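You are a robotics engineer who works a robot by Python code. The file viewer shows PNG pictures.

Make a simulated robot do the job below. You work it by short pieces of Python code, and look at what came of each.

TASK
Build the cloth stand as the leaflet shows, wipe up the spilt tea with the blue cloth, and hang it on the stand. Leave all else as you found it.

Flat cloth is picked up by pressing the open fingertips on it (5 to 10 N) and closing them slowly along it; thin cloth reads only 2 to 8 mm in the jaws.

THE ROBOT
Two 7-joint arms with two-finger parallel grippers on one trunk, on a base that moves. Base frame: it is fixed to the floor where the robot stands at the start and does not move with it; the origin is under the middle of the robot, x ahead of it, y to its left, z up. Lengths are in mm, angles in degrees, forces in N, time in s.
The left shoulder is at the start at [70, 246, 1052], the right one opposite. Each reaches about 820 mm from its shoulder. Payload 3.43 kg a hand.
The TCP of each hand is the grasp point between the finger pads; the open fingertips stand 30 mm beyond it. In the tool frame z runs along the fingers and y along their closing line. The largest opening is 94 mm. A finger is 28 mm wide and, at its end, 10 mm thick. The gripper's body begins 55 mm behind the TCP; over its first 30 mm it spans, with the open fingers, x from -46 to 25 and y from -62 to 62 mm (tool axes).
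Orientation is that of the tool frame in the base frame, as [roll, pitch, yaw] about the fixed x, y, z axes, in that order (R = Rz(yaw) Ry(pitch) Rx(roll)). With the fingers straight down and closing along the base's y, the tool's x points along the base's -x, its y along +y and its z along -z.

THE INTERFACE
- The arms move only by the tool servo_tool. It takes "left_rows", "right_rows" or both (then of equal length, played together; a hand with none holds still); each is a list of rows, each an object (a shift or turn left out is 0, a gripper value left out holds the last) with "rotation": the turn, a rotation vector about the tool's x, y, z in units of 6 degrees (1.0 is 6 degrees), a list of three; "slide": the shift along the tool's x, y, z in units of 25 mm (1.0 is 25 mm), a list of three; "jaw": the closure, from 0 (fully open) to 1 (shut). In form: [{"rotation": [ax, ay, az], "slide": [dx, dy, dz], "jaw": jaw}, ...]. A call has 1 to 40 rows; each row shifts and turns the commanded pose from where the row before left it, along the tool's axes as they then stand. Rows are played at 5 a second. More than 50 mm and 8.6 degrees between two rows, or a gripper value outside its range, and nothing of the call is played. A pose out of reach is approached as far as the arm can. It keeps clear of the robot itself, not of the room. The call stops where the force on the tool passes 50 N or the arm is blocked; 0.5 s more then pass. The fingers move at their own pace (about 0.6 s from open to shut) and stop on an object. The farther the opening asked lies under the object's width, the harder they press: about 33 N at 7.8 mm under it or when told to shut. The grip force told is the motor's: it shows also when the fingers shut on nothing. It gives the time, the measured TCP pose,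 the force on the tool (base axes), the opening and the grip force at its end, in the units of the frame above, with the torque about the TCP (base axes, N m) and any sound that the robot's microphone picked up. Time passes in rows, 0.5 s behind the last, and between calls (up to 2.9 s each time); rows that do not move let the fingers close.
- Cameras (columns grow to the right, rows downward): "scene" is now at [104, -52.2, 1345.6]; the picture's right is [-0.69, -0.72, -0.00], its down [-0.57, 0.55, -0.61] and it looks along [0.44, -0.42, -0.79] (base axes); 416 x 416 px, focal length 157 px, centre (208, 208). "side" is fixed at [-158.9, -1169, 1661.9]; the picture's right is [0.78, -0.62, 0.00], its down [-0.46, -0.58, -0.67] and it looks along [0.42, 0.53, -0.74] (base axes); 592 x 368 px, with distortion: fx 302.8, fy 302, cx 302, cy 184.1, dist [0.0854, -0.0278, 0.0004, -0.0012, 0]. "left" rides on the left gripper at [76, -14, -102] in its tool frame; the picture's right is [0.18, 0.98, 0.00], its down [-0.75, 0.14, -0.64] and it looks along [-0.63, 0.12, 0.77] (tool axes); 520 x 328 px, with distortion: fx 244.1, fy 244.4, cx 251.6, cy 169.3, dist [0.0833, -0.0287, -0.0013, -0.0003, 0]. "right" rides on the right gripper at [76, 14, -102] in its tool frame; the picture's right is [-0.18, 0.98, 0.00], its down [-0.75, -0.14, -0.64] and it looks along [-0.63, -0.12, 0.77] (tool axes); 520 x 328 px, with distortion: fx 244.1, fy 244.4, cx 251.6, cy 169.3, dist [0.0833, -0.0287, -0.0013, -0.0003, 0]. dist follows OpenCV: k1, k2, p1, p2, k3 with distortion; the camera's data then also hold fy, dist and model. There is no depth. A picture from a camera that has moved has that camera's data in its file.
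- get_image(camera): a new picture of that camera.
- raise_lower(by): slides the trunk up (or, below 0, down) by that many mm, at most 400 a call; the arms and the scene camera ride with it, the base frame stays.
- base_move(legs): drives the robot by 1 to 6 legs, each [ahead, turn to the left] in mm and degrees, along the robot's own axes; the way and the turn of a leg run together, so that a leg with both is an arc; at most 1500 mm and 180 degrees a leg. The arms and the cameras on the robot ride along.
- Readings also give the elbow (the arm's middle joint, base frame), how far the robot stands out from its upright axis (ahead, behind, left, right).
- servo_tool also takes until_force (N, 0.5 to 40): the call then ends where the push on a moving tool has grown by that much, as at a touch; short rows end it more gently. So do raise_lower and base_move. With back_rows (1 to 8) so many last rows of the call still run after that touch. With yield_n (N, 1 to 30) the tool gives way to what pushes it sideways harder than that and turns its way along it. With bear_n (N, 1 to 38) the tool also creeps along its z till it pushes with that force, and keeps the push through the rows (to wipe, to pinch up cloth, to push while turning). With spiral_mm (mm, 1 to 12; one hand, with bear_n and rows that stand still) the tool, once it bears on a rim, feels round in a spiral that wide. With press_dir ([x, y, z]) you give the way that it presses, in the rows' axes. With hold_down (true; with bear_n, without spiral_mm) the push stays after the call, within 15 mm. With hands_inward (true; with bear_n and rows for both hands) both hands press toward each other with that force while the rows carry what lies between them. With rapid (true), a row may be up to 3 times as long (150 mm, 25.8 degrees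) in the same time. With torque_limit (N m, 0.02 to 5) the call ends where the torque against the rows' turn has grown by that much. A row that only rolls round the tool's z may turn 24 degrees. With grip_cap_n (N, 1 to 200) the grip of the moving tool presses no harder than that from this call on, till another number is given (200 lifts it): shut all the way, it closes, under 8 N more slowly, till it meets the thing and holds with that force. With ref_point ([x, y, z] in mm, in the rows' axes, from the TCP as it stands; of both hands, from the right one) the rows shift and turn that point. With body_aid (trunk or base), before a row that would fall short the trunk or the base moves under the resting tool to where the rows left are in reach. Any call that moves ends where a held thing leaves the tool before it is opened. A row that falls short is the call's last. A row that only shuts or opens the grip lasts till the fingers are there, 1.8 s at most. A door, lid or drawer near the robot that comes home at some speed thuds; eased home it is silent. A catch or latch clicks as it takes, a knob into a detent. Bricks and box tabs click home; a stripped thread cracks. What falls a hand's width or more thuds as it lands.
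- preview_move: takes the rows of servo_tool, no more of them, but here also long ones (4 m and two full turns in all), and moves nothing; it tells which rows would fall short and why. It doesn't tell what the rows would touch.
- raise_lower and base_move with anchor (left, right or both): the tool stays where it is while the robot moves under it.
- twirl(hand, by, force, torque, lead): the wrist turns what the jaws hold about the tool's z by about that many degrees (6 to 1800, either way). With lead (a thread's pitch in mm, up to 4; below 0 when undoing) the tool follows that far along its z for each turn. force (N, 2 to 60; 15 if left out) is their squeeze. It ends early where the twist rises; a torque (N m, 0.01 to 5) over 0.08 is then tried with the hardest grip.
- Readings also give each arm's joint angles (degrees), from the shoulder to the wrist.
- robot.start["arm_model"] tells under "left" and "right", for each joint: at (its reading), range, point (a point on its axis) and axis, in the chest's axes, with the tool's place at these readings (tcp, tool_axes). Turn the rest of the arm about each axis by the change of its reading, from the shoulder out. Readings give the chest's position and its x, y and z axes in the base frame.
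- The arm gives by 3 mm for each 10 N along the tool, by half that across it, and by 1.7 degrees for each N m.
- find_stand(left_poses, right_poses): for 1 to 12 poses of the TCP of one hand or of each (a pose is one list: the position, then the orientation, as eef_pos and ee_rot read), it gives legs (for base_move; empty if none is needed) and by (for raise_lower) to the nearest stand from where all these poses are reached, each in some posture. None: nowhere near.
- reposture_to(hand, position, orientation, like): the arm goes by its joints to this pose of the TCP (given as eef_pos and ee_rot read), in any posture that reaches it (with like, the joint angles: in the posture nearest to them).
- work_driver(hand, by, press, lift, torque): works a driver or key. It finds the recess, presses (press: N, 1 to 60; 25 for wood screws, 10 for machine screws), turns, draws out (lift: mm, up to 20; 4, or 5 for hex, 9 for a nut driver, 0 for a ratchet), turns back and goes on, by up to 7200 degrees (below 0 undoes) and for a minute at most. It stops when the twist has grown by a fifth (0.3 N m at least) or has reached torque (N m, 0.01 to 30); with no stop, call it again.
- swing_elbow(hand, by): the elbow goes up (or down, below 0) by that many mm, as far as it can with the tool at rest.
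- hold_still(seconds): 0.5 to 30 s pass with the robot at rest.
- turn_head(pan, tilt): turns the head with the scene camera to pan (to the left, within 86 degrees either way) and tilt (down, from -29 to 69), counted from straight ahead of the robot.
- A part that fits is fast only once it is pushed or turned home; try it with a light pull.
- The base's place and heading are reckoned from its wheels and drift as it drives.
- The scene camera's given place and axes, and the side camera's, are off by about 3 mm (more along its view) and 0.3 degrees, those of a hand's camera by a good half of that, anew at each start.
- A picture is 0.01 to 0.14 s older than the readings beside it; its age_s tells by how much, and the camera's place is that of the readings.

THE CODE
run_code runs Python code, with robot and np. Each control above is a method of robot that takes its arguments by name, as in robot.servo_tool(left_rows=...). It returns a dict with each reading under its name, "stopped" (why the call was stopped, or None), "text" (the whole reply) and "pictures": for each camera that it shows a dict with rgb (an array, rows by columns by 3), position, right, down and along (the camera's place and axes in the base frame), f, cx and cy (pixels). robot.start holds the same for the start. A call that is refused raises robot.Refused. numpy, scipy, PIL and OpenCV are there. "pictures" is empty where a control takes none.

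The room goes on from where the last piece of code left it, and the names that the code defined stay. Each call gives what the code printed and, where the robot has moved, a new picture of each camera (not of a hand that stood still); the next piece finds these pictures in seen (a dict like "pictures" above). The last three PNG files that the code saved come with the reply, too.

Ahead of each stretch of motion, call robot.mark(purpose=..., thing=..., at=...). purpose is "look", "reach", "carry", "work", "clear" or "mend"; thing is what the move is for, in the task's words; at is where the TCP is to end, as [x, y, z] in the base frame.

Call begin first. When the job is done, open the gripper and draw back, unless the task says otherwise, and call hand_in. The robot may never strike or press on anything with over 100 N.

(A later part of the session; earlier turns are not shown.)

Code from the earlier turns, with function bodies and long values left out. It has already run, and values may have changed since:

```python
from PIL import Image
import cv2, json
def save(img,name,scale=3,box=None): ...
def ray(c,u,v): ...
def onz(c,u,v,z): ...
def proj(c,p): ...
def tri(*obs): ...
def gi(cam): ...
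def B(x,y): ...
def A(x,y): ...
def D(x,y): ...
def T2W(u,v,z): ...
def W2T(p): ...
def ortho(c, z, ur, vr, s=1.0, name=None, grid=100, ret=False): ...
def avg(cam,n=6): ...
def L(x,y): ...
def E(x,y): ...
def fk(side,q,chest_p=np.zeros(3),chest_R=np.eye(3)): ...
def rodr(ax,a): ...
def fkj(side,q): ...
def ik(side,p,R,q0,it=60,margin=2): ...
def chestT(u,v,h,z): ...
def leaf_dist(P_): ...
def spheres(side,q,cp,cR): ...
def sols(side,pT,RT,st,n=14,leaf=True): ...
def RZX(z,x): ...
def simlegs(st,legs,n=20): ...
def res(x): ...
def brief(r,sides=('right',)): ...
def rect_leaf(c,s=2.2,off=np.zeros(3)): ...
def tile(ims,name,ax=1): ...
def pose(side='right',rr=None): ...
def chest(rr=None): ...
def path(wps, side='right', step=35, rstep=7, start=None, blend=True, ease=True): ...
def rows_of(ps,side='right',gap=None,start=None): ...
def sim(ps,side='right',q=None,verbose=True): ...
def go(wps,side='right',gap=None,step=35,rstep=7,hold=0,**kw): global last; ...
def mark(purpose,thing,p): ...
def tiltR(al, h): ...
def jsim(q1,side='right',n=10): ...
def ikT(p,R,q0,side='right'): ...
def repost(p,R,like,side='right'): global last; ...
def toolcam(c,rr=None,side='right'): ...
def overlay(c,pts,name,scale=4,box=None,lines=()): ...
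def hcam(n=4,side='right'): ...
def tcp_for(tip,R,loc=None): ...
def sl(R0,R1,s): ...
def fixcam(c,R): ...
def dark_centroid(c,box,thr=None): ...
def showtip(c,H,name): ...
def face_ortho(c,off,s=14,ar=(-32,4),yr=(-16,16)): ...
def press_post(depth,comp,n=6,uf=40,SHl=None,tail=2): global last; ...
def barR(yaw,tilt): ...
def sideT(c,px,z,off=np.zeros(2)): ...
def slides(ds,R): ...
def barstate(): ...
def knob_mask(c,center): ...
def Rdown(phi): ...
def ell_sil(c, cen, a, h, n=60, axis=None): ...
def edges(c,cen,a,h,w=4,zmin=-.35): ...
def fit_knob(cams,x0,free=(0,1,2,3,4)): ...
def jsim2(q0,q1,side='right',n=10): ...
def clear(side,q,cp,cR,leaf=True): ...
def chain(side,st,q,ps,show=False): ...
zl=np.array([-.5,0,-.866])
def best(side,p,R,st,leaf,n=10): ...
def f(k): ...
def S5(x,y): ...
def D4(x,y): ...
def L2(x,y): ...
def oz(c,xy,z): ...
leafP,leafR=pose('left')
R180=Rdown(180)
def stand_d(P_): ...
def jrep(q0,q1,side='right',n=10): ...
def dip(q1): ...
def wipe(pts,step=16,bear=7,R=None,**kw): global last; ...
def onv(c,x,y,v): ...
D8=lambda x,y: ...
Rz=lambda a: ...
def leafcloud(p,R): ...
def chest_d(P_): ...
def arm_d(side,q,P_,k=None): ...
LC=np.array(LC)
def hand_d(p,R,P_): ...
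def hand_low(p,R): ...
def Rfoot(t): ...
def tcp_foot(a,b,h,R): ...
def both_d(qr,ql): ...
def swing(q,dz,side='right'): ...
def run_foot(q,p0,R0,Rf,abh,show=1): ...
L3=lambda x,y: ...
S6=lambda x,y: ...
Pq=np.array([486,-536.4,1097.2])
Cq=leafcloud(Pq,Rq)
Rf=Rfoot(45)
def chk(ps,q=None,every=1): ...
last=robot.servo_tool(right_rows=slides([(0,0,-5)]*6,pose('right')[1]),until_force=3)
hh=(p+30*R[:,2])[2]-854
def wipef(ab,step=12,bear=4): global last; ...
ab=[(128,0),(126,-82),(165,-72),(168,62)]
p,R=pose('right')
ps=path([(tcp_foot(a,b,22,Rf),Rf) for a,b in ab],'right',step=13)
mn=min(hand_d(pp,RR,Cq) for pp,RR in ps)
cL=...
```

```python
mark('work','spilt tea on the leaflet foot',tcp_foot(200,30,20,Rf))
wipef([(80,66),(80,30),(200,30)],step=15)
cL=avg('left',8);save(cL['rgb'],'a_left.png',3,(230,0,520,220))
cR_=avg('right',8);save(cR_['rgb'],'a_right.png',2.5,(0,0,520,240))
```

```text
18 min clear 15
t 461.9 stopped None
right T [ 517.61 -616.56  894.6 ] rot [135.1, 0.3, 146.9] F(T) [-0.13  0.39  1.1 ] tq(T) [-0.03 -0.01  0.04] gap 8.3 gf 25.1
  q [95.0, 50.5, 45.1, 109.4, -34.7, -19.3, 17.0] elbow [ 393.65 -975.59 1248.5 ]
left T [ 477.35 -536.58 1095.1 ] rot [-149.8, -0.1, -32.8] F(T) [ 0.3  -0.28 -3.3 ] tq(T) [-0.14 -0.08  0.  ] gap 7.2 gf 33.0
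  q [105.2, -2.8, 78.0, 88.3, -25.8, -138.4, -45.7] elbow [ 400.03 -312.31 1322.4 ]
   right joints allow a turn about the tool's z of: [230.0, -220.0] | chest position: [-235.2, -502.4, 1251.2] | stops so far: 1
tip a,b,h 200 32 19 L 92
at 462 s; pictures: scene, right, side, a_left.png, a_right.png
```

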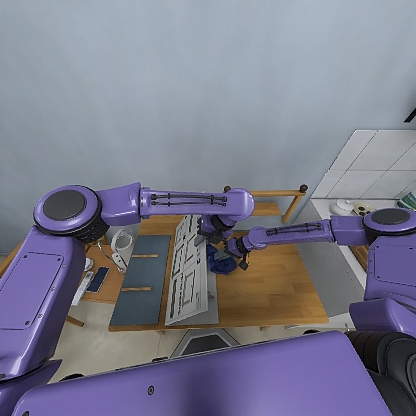

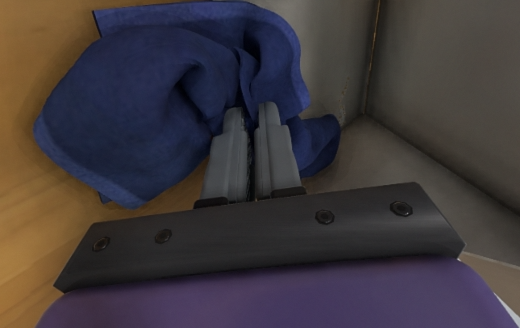

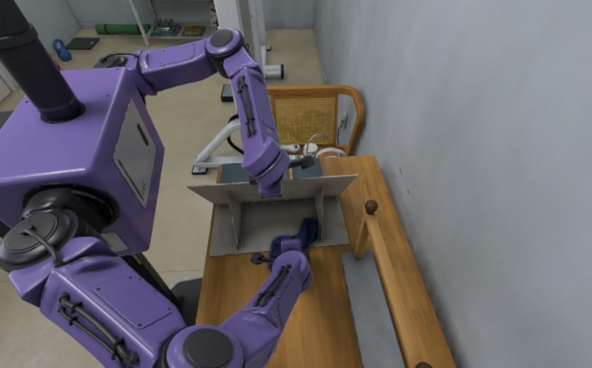

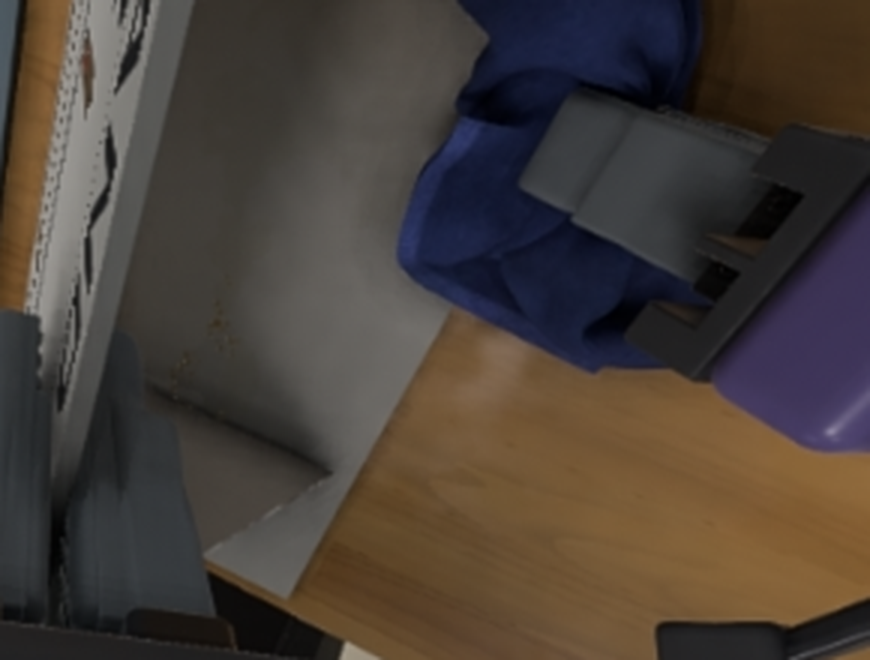

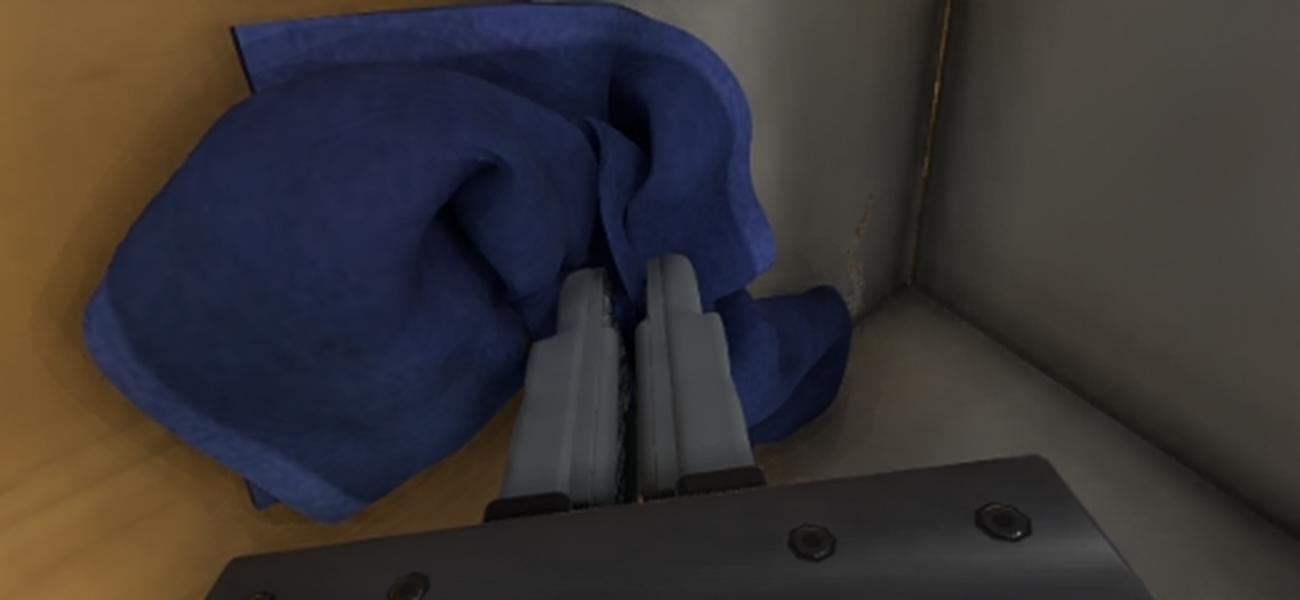

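```python
hov=np.array([670,-835,1305.])
w=[((512,-740,930),Rfoot(38)),((520,-830,1090),Rfoot(10)),((545,-845,1290),R180),(hov,R180)]
ps=path(w,'right',step=40,rstep=7);chk(ps,every=2)
pv=robot.preview_move(right_rows=rows_of(ps,'right'))['text'];print(pv)
if pv.startswith('every'):
    mark('carry','blue cloth',hov)
    go(w,'right',gap=0,step=40,rstep=7)
```

```text
[ 517. -634.  900.] [ 97.  54.  43. 111. -35. -22.  17.] board 136 ribs 86 arm 134 stand 118 L 103 low 42
[ 514. -706.  920.] [110.  64.  34. 114. -38. -32.  21.] board 183 ribs 132 arm 198 stand 116 L 125 low 69
[ 514. -759.  964.] [131.  72.  22. 119. -47. -47.  36.] board 202 ribs 186 arm 229 stand 120 L 128 low 124
[ 517. -797. 1031.] [155.  75.  13. 122. -49. -69.  54.] board 212 ribs 234 arm 240 stand 128 L 117 low 207
[ 522. -828. 1099.] [168.  70.  10. 122. -42. -85.  63.] board 235 ribs 281 arm 240 stand 143 L 103 low 288
[ 530. -836. 1173.] [ 168.   68.   22.  116.  -31. -102.   70.] board 262 ribs 308 arm 240 stand 179 L 92 low 367
[ 540. -842. 1247.] [ 168.   61.   29.  108.  -19. -114.   73.] board 290 ribs 345 arm 240 stand 225 L 105 low 446
[ 577. -842. 1293.] [ 162.   50.   33.   94.  -12. -118.   69.] board 310 ribs 368 arm 240 stand 247 L 136 low 494
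[ 651. -836. 1303.] [ 148.   39.   38.   73.   -9. -118.   61.] board 310 ribs 370 arm 240 stand 237 L 171 low 504
[ 670. -835. 1305.] [ 144.   36.   39.   66.   -7. -119.   60.] board 310 ribs 372 arm 240 stand 238 L 179 low 506
every row is in reach
t 466.1 stopped None
right T [ 668.57 -831.4  1305.3 ] rot [179.8, -0.1, 146.9] F(T) [-0.03  0.22 -1.6 ] tq(T) [0.09 0.01 0.01] gap 7.8 gf 23.5
  q [139.4, 40.1, 49.7, 67.0, -11.5, -125.2, 67.2] elbow [ 357.37 -937.16 1419.9 ]
   right joints allow a turn about the tool's z of: [150.0, -270.0] | chest position: [-234.9, -504.3, 1252.5] | stops so far: 1
   clearance 155
at 466 s; pictures: scene, right, side
```

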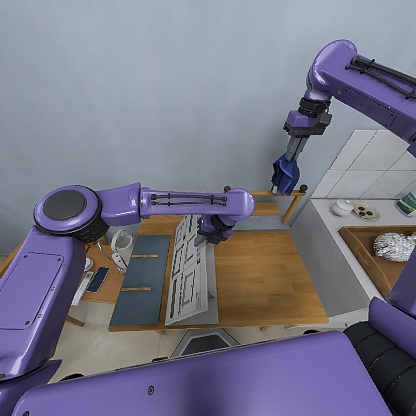

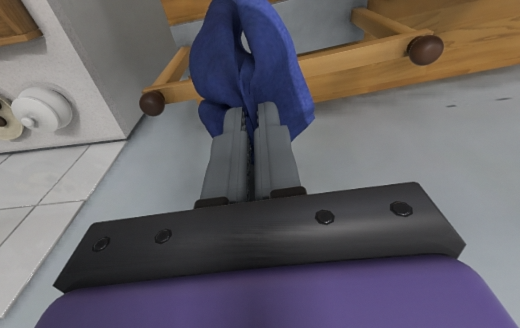

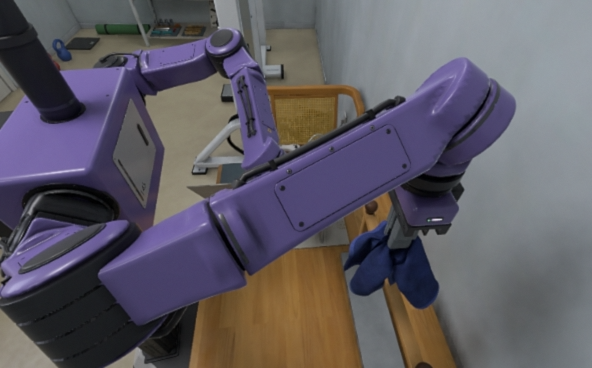

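```python
cS=avg('scene',24);ortho(cS,854,(260,720),(-1000,-560),2.2,'a_or2.png',50)
cL=avg('left',12);save(cL['rgb'],'a_left.png',3,(200,0,520,328))
pL=pose('left')[0]
wpsL=[(pL+[0,-4,28],Rz(-87)@leafR),((465,-620,1128),Rz(-35)@leafR),(leafP+[0,0,22],leafR),(leafP+[0,0,6],leafR)]
ps=path(wpsL,'left',step=25,rstep=6)
q=np.array(last['left_joint angles']);cp,cR=chest();qr=np.array(last['right_joint angles'])
for p,R in ps:
    q=ik('left',cR.T@(p-cp),cR.T@R,q);C=(p+(LC+[0,9,0])@(R@leafR.T).T)[::3]
    print(p.round(),q.round(),'chest',round(chest_d(C)),'Rarm',round(arm_d('right',qr,C)),'stand',round(stand_d(C).min()),'arms',round(both_d(qr,q)))
print(robot.preview_move(left_rows=rows_of(ps,'left'))['text'])
```

```text
[ 480. -539. 1107.] [ 107.   -3.   78.   87.  -23. -139.  -45.] chest 78 Rarm 232 stand 92 arms 167
[ 479. -545. 1120.] [ 109.   -5.   77.   85.  -19. -139.  -44.] chest 76 Rarm 213 stand 101 arms 153
[ 478. -553. 1124.] [ 111.   -7.   76.   81.  -15. -138.  -41.] chest 74 Rarm 190 stand 114 arms 143
[ 476. -561. 1125.] [ 112.   -9.   74.   78.  -12. -137.  -37.] chest 72 Rarm 170 stand 120 arms 135
[ 474. -570. 1125.] [ 113.  -11.   73.   75.   -8. -136.  -34.] chest 72 Rarm 154 stand 126 arms 128
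[ 473. -579. 1126.] [ 114.  -13.   71.   72.   -5. -135.  -31.] chest 73 Rarm 143 stand 133 arms 121
[ 471. -588. 1126.] [ 114.  -14.   70.   69.   -2. -134.  -28.] chest 77 Rarm 137 stand 140 arms 116
[ 469. -596. 1127.] [ 115.  -16.   69.   67.    1. -133.  -24.] chest 82 Rarm 136 stand 148 arms 112
[ 468. -605. 1127.] [ 115.  -17.   68.   64.    4. -132.  -21.] chest 93 Rarm 141 stand 157 arms 108
[ 466. -614. 1128.] [ 115.  -18.   67.   62.    7. -130.  -17.] chest 109 Rarm 146 stand 166 arms 106
[ 465. -623. 1127.] [ 115.  -19.   66.   61.    9. -129.  -14.] chest 129 Rarm 154 stand 175 arms 104
[ 463. -632. 1126.] [ 115.  -20.   65.   59.   10. -126.  -11.] chest 149 Rarm 166 stand 184 arms 102
[ 462. -641. 1125.] [ 115.  -20.   64.   58.   11. -124.   -7.] chest 166 Rarm 177 stand 193 arms 101
[ 461. -649. 1123.] [ 115.  -20.   64.   58.   12. -121.   -4.] chest 179 Rarm 190 stand 203 arms 100
[ 460. -658. 1122.] [ 115.  -21.   63.   58.   12. -118.   -1.] chest 189 Rarm 204 stand 212 arms 101
[ 458. -667. 1120.] [ 115.  -21.   63.   58.   12. -114.    1.] chest 196 Rarm 218 stand 219 arms 102
[ 458. -674. 1113.] [ 115.  -21.   62.   59.   12. -110.    3.] chest 201 Rarm 233 stand 222 arms 106
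[ 457. -674. 1103.] [ 114.  -21.   62.   59.   10. -108.    2.] chest 206 Rarm 241 stand 221 arms 112
every row is in reach
at 469 s; pictures: scene, side, a_or2.png, a_left.png
```

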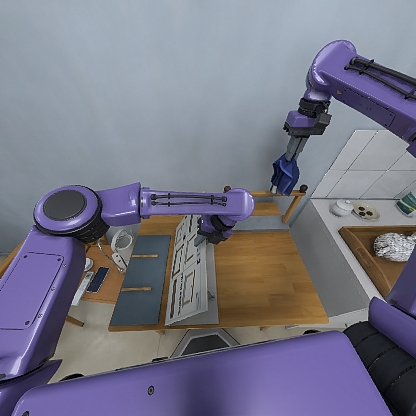

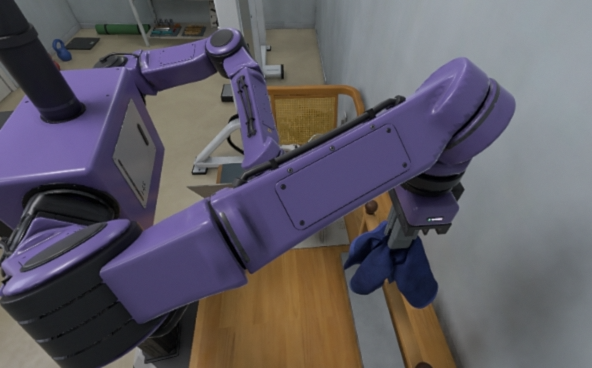

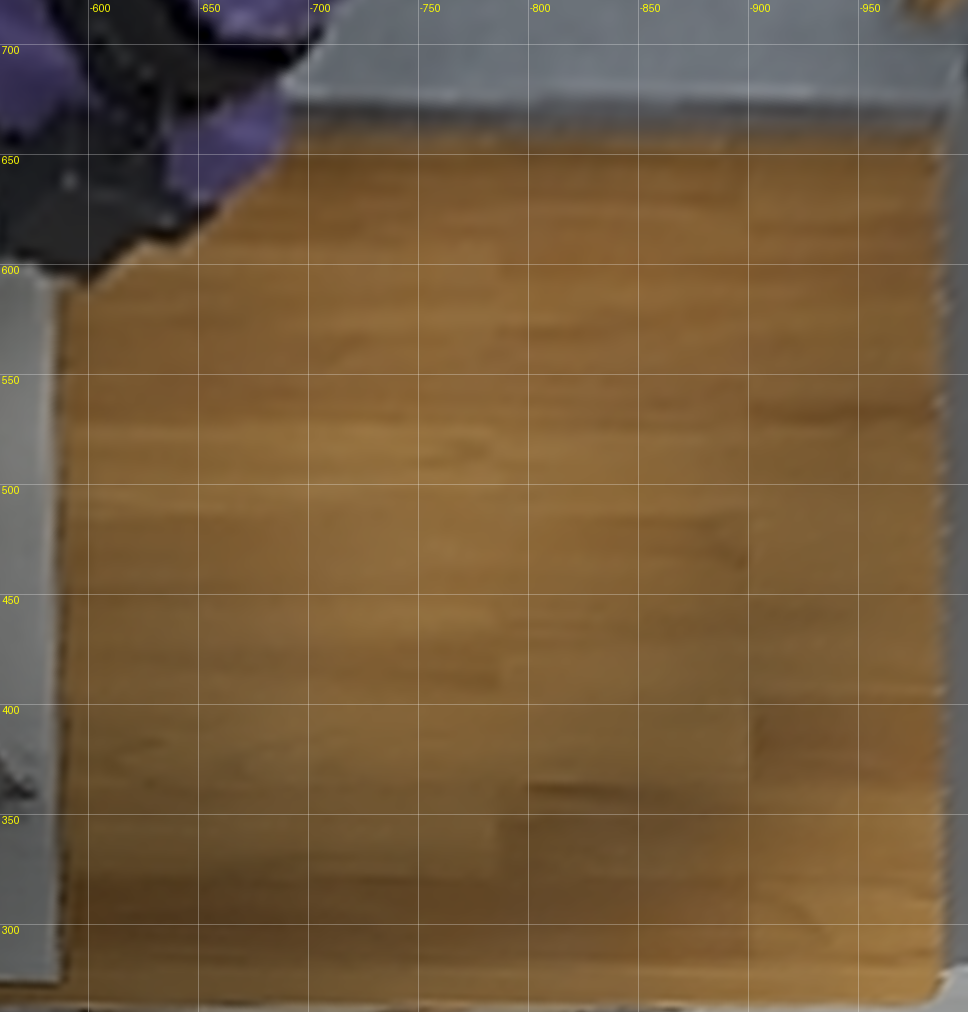

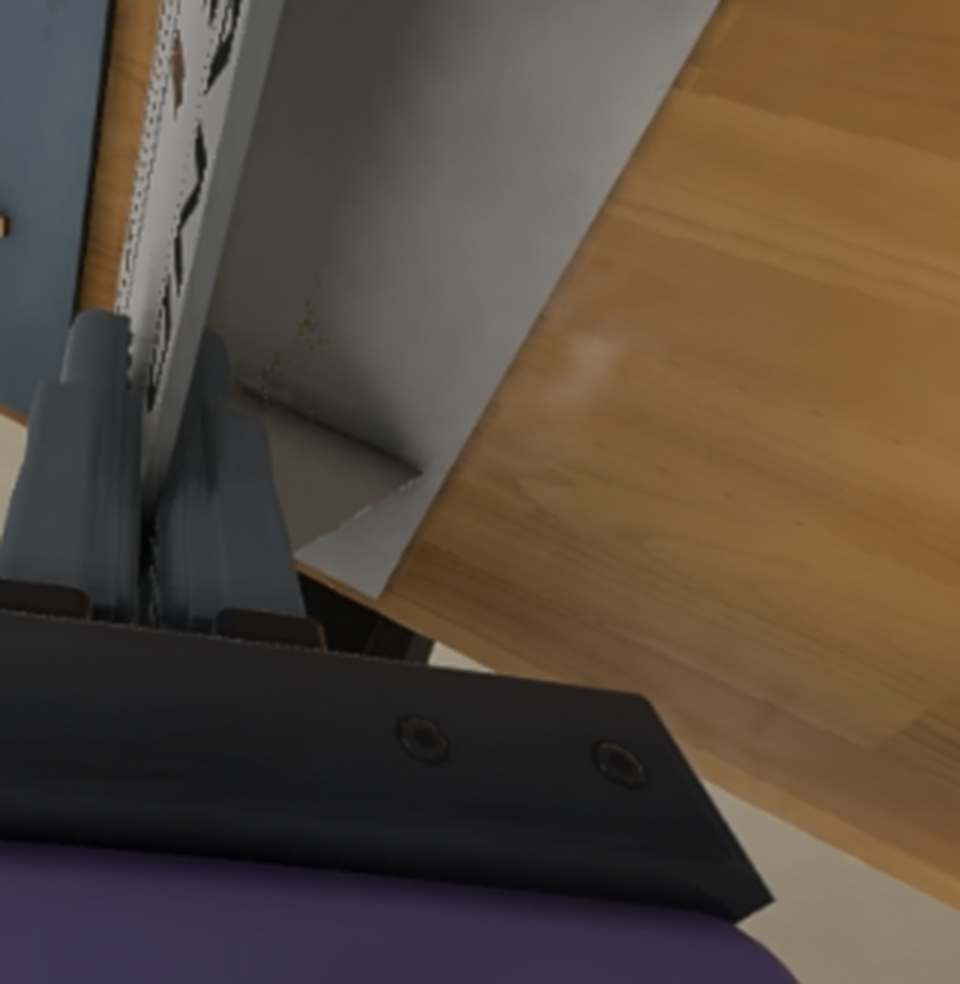

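```python
mark('carry','leaflet',leafP)
go(wpsL,'left',step=25,rstep=6)
last=robot.servo_tool(left_rows=slides([(0,0,-2.5)]*6,pose('left')[1]),until_force=4);brief(last,('left',))
```

```text
t 473.2 stopped None
left T [ 457.44 -674.83 1103.4 ] rot [-150.1, 0.0, 56.5] F(T) [-0.18  0.83 -2.3 ] tq(T) [-0.04 -0.16  0.02] gap 7.2 gf 33.3
  q [114.2, -21.1, 61.2, 58.7, 10.9, -108.1, 1.6] elbow [ 373.62 -400.17 1346.4 ]
   left joints allow a turn about the tool's z of: [230.0, 0.0] | chest position: [-235.9, -505.0, 1252.9] | stops so far: 1
   clearance 67
t 474.7 stopped stopped in row 5 (left hand): the force on the tool changed by as much as was asked; the commanded pose now lies on the row's line, as far along as the tool got
left T [ 455.77 -673.18 1095.4 ] rot [-149.8, -0.1, 56.9] F(T) [ 0.53  0.47 -2.1 ] tq(T) [-0.02 -0.13  0.  ] gap 7.2 gf 32.8
  q [113.5, -21.2, 60.6, 58.9, 10.4, -107.0, 1.0] elbow [ 376.92 -397.91 1343.1 ]
   left joints allow a turn about the tool's z of: [230.0, 0.0] | chest position: [-235.8, -505.1, 1252.8] | stops so far: 1 | stopped in row 5 (left hand): the force on the tool changed by as much as was asked; the commanded pose now lies on the row's line, as far along as the tool got
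at 475 s; pictures: scene, left, side
```

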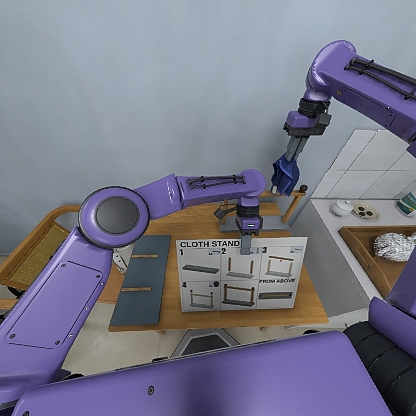

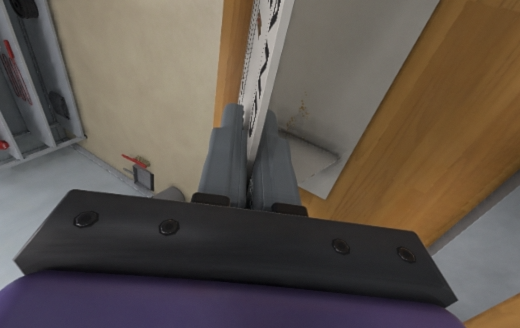

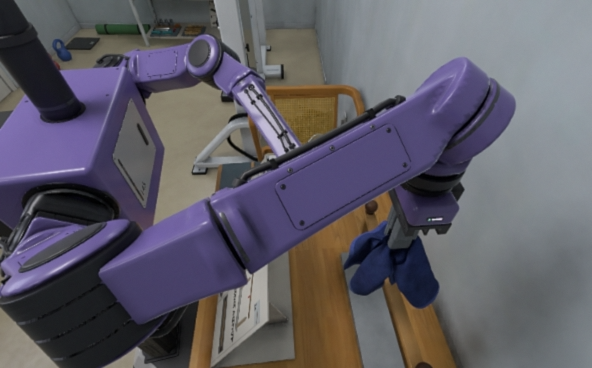

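```python
leaf_on=True
pL,RLn=pose('left');Rlook=RZX((0,.36,-.93),(0,1,0));plook=np.array([505,-160,990.])
w=[(pL-66*zl,RLn),((505,-560,1200),sl(RLn,Rlook,.3)),((505,-330,1150),sl(RLn,Rlook,.75)),(plook,Rlook)]
ps=path(w,'left',step=40,rstep=7)
print([round(min(leaf_dist(np.array([p+R@[x,y,z] for x in (-14,14) for y in (-40,-30,30,40) for z in (0,30)])))) for p,R in ps])
sim(ps,'left')
rows=[{'jaw':.4},{}]+rows_of(ps,'left',gap=56)
for r in rows[9:]: r['jaw']=0.
pv=robot.preview_move(left_rows=rows)['text'];print(pv)
if pv.startswith('every'):
    mark('clear','leaflet',plook)
    last=robot.servo_tool(left_rows=rows);brief(last,('left','right'))
```

```text
[29, 28, 36, 48, 58, 58, 50, 40, 41, 70, 105, 132, 159, 188, 218, 248, 278, 294]
0 [ 465. -673. 1112.] [ 114.  -21.   62.   56.   12. -111.    3.] elb [ 377. -401. 1345.] clr 41 dq 4
3 [ 498. -610. 1179.] [ 121.  -12.   64.   61.   13. -121.    7.] elb [ 372. -360. 1386.] clr 92 dq 8
6 [ 505. -500. 1187.] [ 129.    5.   61.   82.    1. -115.    2.] elb [ 354. -273. 1425.] clr 117 dq 7
9 [ 505. -385. 1162.] [ 132.   23.   56.  100.  -17. -109.   -2.] elb [ 325. -187. 1427.] clr 95 dq 6
12 [ 505. -287. 1109.] [ 131.   38.   49.  110.  -38. -104.   -6.] elb [ 298. -119. 1397.] clr 119 dq 7
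15 [ 505. -202. 1030.] [124.  50.  43. 113. -61. -96. -12.] elb [ 275.  -72. 1347.] clr 156 dq 8
17 [ 505. -160.  990.] [120.  55.  40. 112. -72. -91. -16.] elb [ 263.  -55. 1322.] clr 167 dq 4
every row is in reach
t 480.4 stopped None
left T [ 505.43 -161.    989.9 ] rot [-180.0, -21.1, 57.0] F(T) [ 0.05 -0.44  0.  ] tq(T) [-0.02  0.01  0.02] gap 93.9 gf 0.1
  q [120.2, 54.6, 39.7, 111.7, -71.3, -90.6, -16.0] elbow [ 261.37  -57.29 1322.5 ]
right T [ 668.66 -831.34 1305.2 ] rot [-179.9, 0.0, 146.9] F(T) [ 0.79  0.99 -1.  ] tq(T) [ 0.12 -0.   -0.02] gap 7.8 gf 23.8
  q [139.4, 40.0, 49.6, 67.1, -11.8, -125.1, 67.2] elbow [ 354.27 -940.84 1417.7 ]
   left joints allow a turn about the tool's z of: [160.0, -260.0] | chest position: [-235.2, -503.0, 1252.1] | stops so far: 1
at 481 s; pictures: scene, left, side
```

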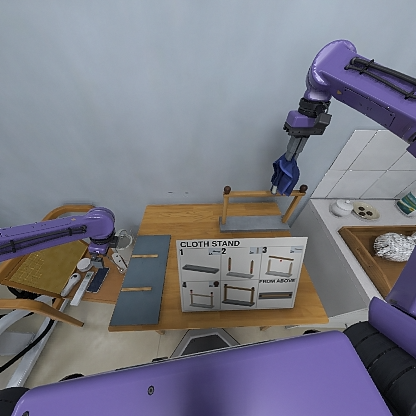

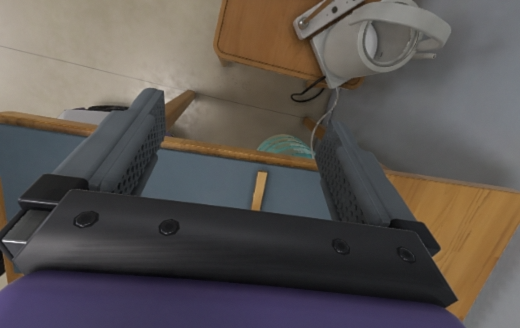

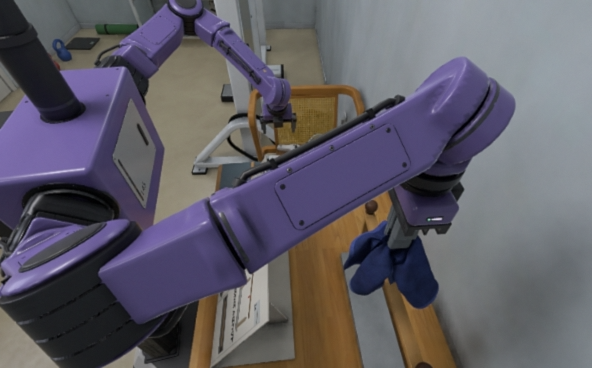

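```python
cL=avg('left',40)
im=ortho(cL,0,(350,680),(-340,-20),3,None,0,ret=True).astype(float)
ortho(cL,0,(350,680),(-340,-20),3,'a_or.png',50)
g=im-cv2.GaussianBlur(im,(0,0),40);Image.fromarray(np.clip(128+g*6,0,255).astype(np.uint8)).save('a_or2.png')
save(cL['rgb'],'a_left.png',5,(150,30,350,215))
```

```text
at 483 s; pictures: a_or.png, a_or2.png, a_left.png
```

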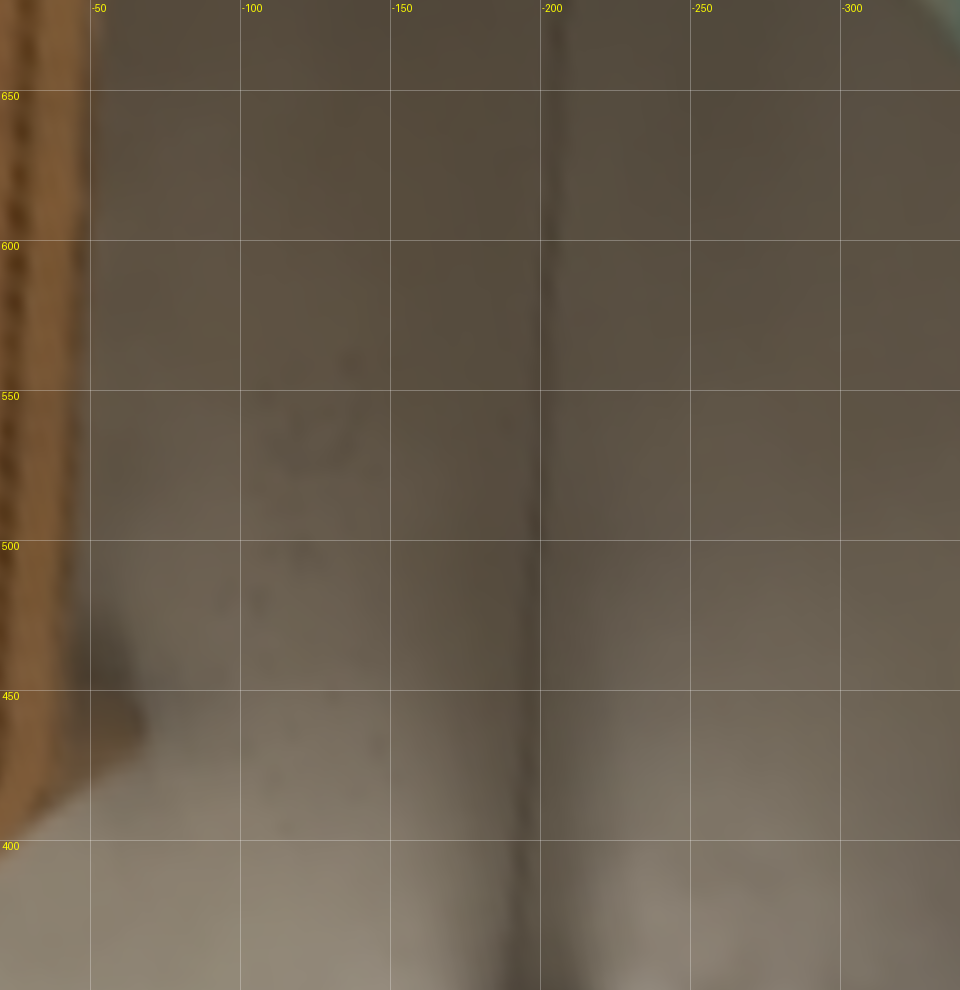

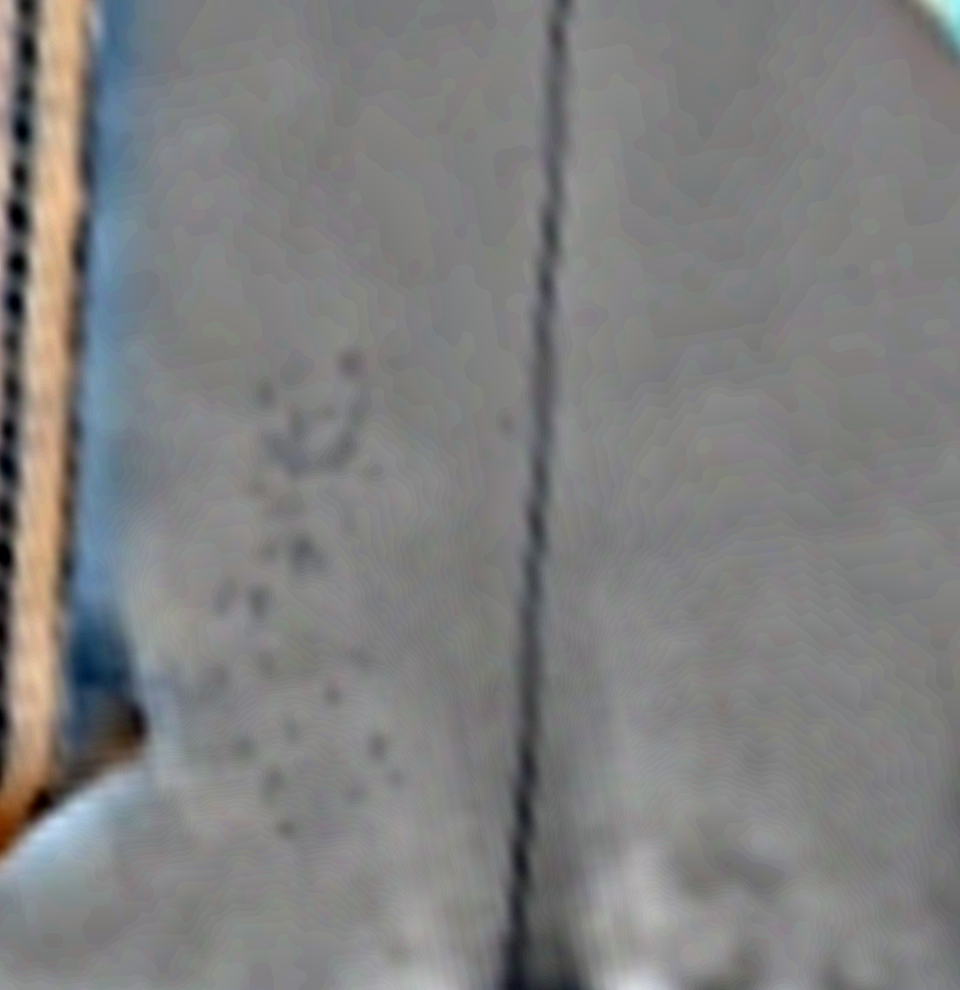

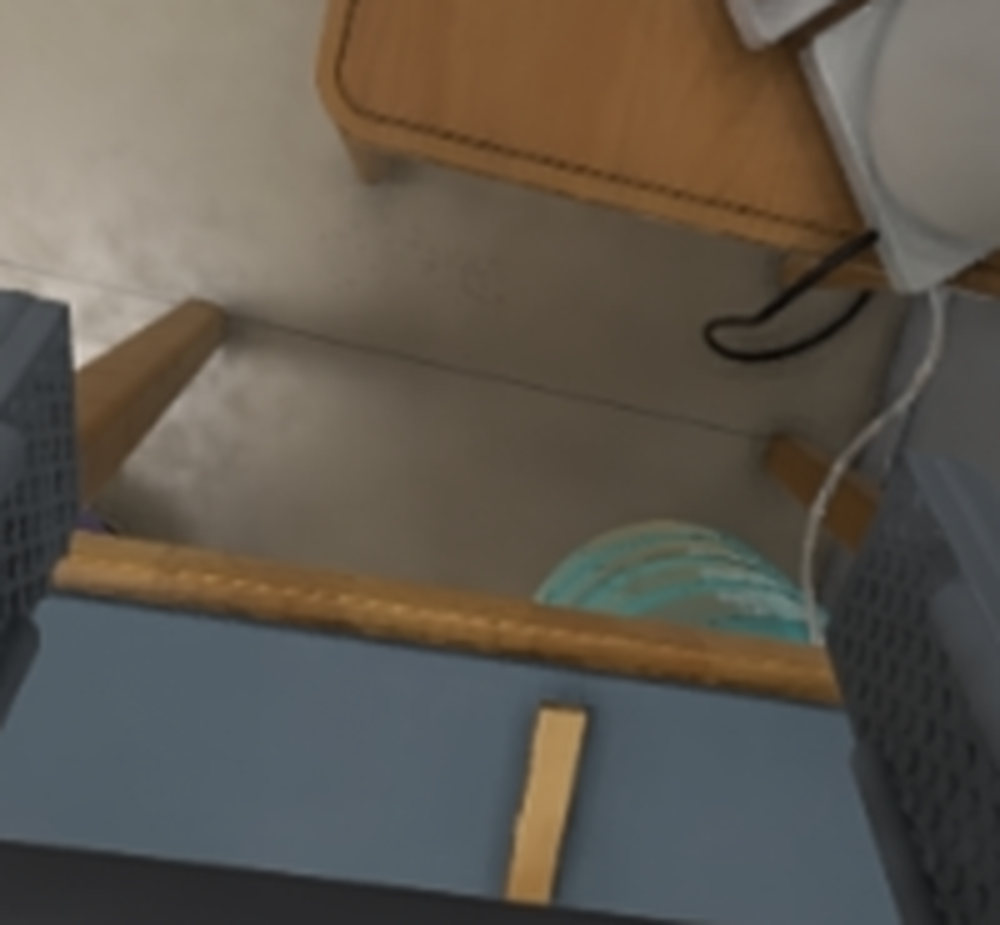

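```python
cD=avg('side',12);cS=avg('scene',12);cH=hcam(8)
save(cD['rgb'],'a_side.png',7,(325,190,465,368))
save(cS['rgb'],'a_scene.png',9,(210,130,330,240))
save(cH['rgb'],'a_right.png',3,(100,0,480,200))
print(cH['tcp'],pose('right')[0])
```

```text
[ 667.56 -830.73 1305.41] [ 668.66 -831.34 1305.2 ]
at 483 s; pictures: a_side.png, a_scene.png, a_right.png
```

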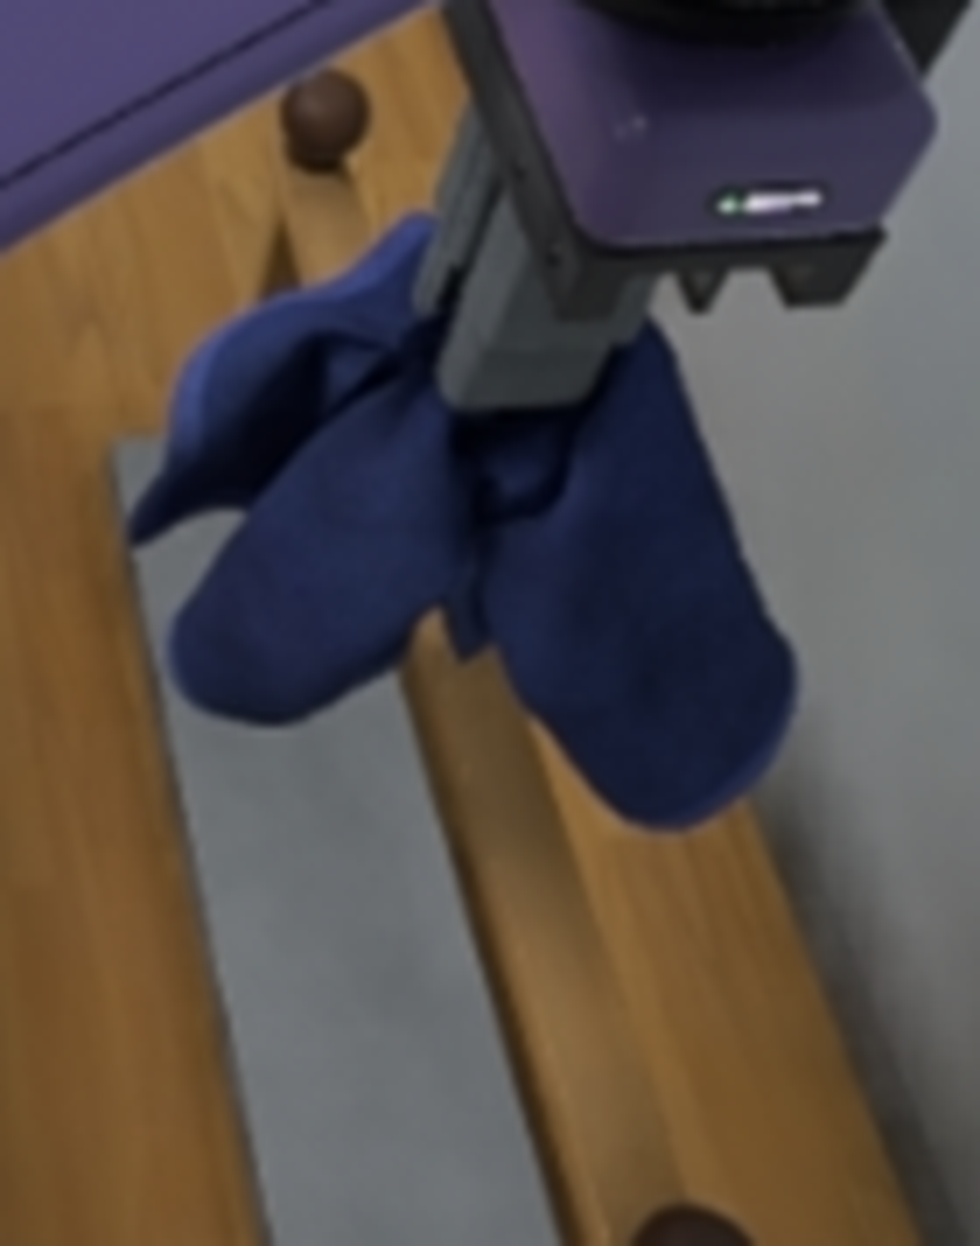

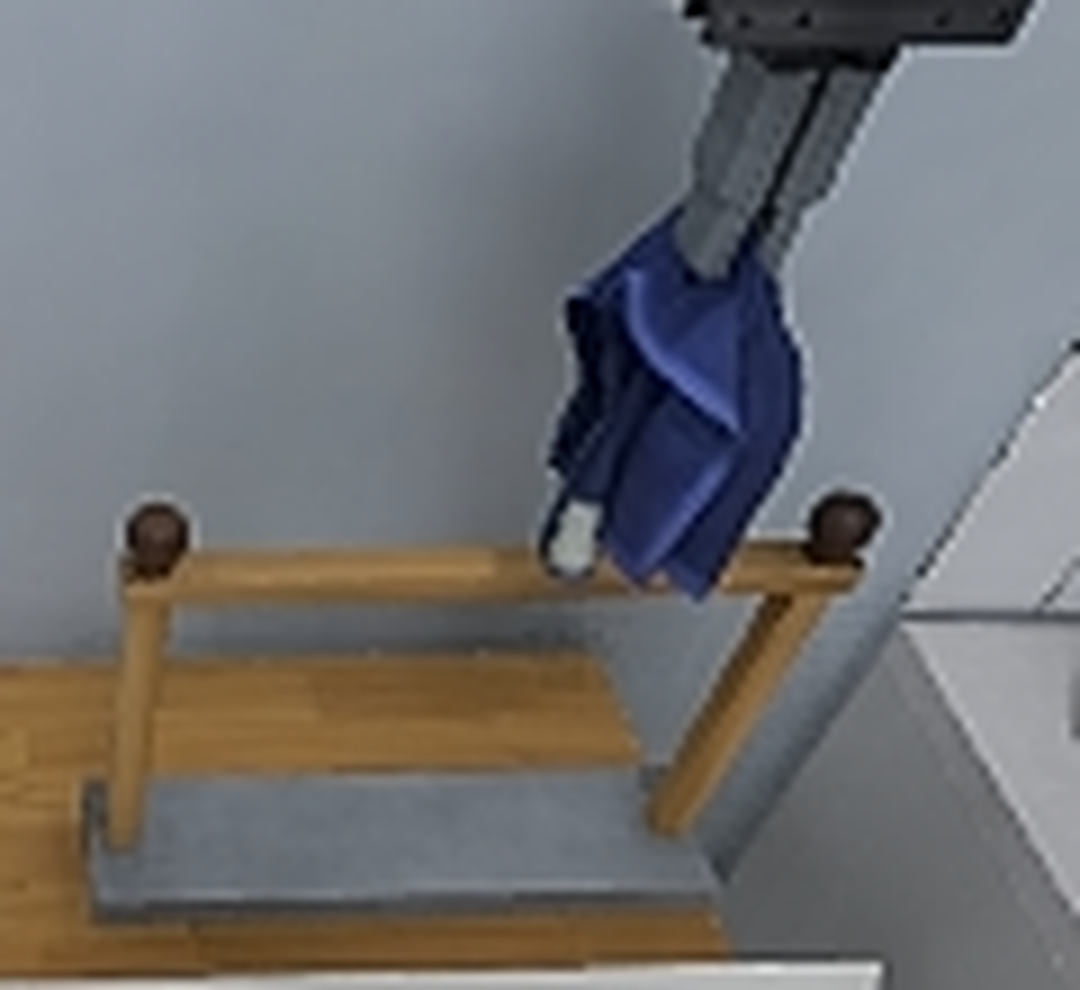

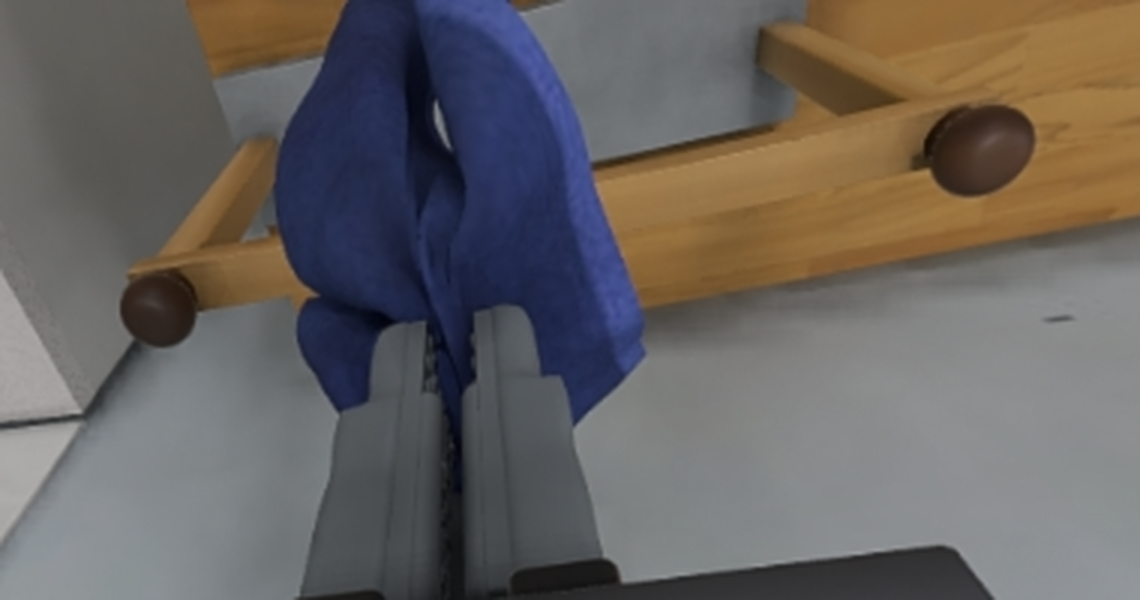

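```python
D7=lambda x,y:(325+x/7-.5,190+y/7-.5);S9=lambda x,y:(210+x/9-.5,130+y/9-.5);H3=lambda x,y:(100+x/3-.5,y/3-.5)
pR=pose('right')[0]
print('knobs hand',oz(cH,H3(980,150),1110),oz(cH,H3(158,308),1110),'side',oz(cD,D7(325,118),1110))
print('tip check',onv(cD,*D7(520,408),pR[1]-14)-pR)
for n,xy in dict(nearflap=(270,722),nearout=(170,650),farflap=(665,828),farout=(795,680),notch=(440,610),point=(465,657),notch2=(500,650)).items():
    print(n,[(onv(cD,*D7(*xy),v)-pR).round() for v in (-860,-830,-800)])
for a,b in [((465,657),(565,578)),((135,540),(645,590)),((135,540),(735,435)),((465,657),(555,470)),((270,722),(700,600))]:
    p,e=tri((cD,*D7(*a)),(cS,*S9(*b)));print(a,b,(W2T(p)-pR).round(),e)
```

```text
knobs hand [ 705.3 -645.7 1110. ] [ 704.7 -968.6 1110. ] side [ 703.8 -652.2 1110. ]
tip check [  1.98 -14.   -45.6 ]
nearflap [array([ -38.,  -29., -164.]), array([ -20.,    1., -240.]), array([  -1.,   31., -315.])]
nearout [array([ -68.,  -29., -118.]), array([ -54.,    1., -186.]), array([ -40.,   31., -255.])]
farflap [array([  89.,  -29., -262.]), array([ 126.,    1., -352.]), array([ 163.,   31., -442.])]
farout [array([  95.,  -29., -165.]), array([ 133.,    1., -241.]), array([ 170.,   31., -317.])]
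notch [array([  -7.,  -29., -109.]), array([  16.,    1., -176.]), array([  39.,   31., -244.])]
point [array([   5.,  -29., -136.]), array([  30.,    1., -207.]), array([  54.,   31., -278.])]
notch2 [array([  13.,  -29., -133.]), array([  39.,    1., -204.]), array([  64.,   31., -275.])]
(465, 657) (565, 578) [  25.   -2. -208.] [5.5, 5.5]
(135, 540) (645, 590) [ -65.   11. -139.] [1.9, 1.9]
(135, 540) (735, 435) [-67.  -9. -76.] [16.0, 16.0]
(465, 657) (555, 470) [  31.   -1. -171.] [16.6, 16.6]
(270, 722) (700, 600) [ -39.  -29. -166.] [1.8, 1.8]
at 483 s; pictures: none, as the robot has not moved
```

```python
w=[((730,-812,1305),R180),((732,-808,1268),R180),((702,-808,1250),R180),((704,-808,1195),R180)]
ps=path(w,'right',step=14);print([p.round().tolist() for p,R in ps])
pv=robot.preview_move(right_rows=rows_of(ps,'right'))['text'];print(pv)
if pv.startswith('every'):
    mark('carry','blue cloth',(705,-808,1135))
    go(w,'right',gap=0,step=14)
    cD=avg('side',8);cS=avg('scene',8)
    save(cD['rgb'],'a_side.png',6,(325,190,465,368));save(cS['rgb'],'a_scene.png',9,(210,140,330,240))
```

```text
[[675.0, -829.0, 1305.0], [688.0, -825.0, 1305.0], [702.0, -821.0, 1305.0], [715.0, -817.0, 1305.0], [725.0, -813.0, 1302.0], [730.0, -811.0, 1294.0], [731.0, -809.0, 1280.0], [728.0, -808.0, 1269.0], [719.0, -808.0, 1260.0], [708.0, -808.0, 1253.0], [703.0, -808.0, 1242.0], [703.0, -808.0, 1229.0], [703.0, -808.0, 1215.0], [704.0, -808.0, 1202.0], [704.0, -808.0, 1195.0]]
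every row is in reach
t 486.2 stopped None
right T [ 702.65 -809.51 1194.4 ] rot [-179.9, -0.1, 146.9] F(T) [ 0.53  0.47 -0.7 ] tq(T) [ 0.11 -0.   -0.04] gap 7.8 gf 23.1
  q [127.0, 39.5, 50.5, 69.7, -25.6, -106.7, 59.9] elbow [ 391.19 -931.05 1381.7 ]
   right joints allow a turn about the tool's z of: [160.0, -270.0] | chest position: [-236.5, -504.6, 1253.0] | stops so far: 1
   clearance 120
at 487 s; pictures: scene, right, side, a_side.png, a_scene.png
```

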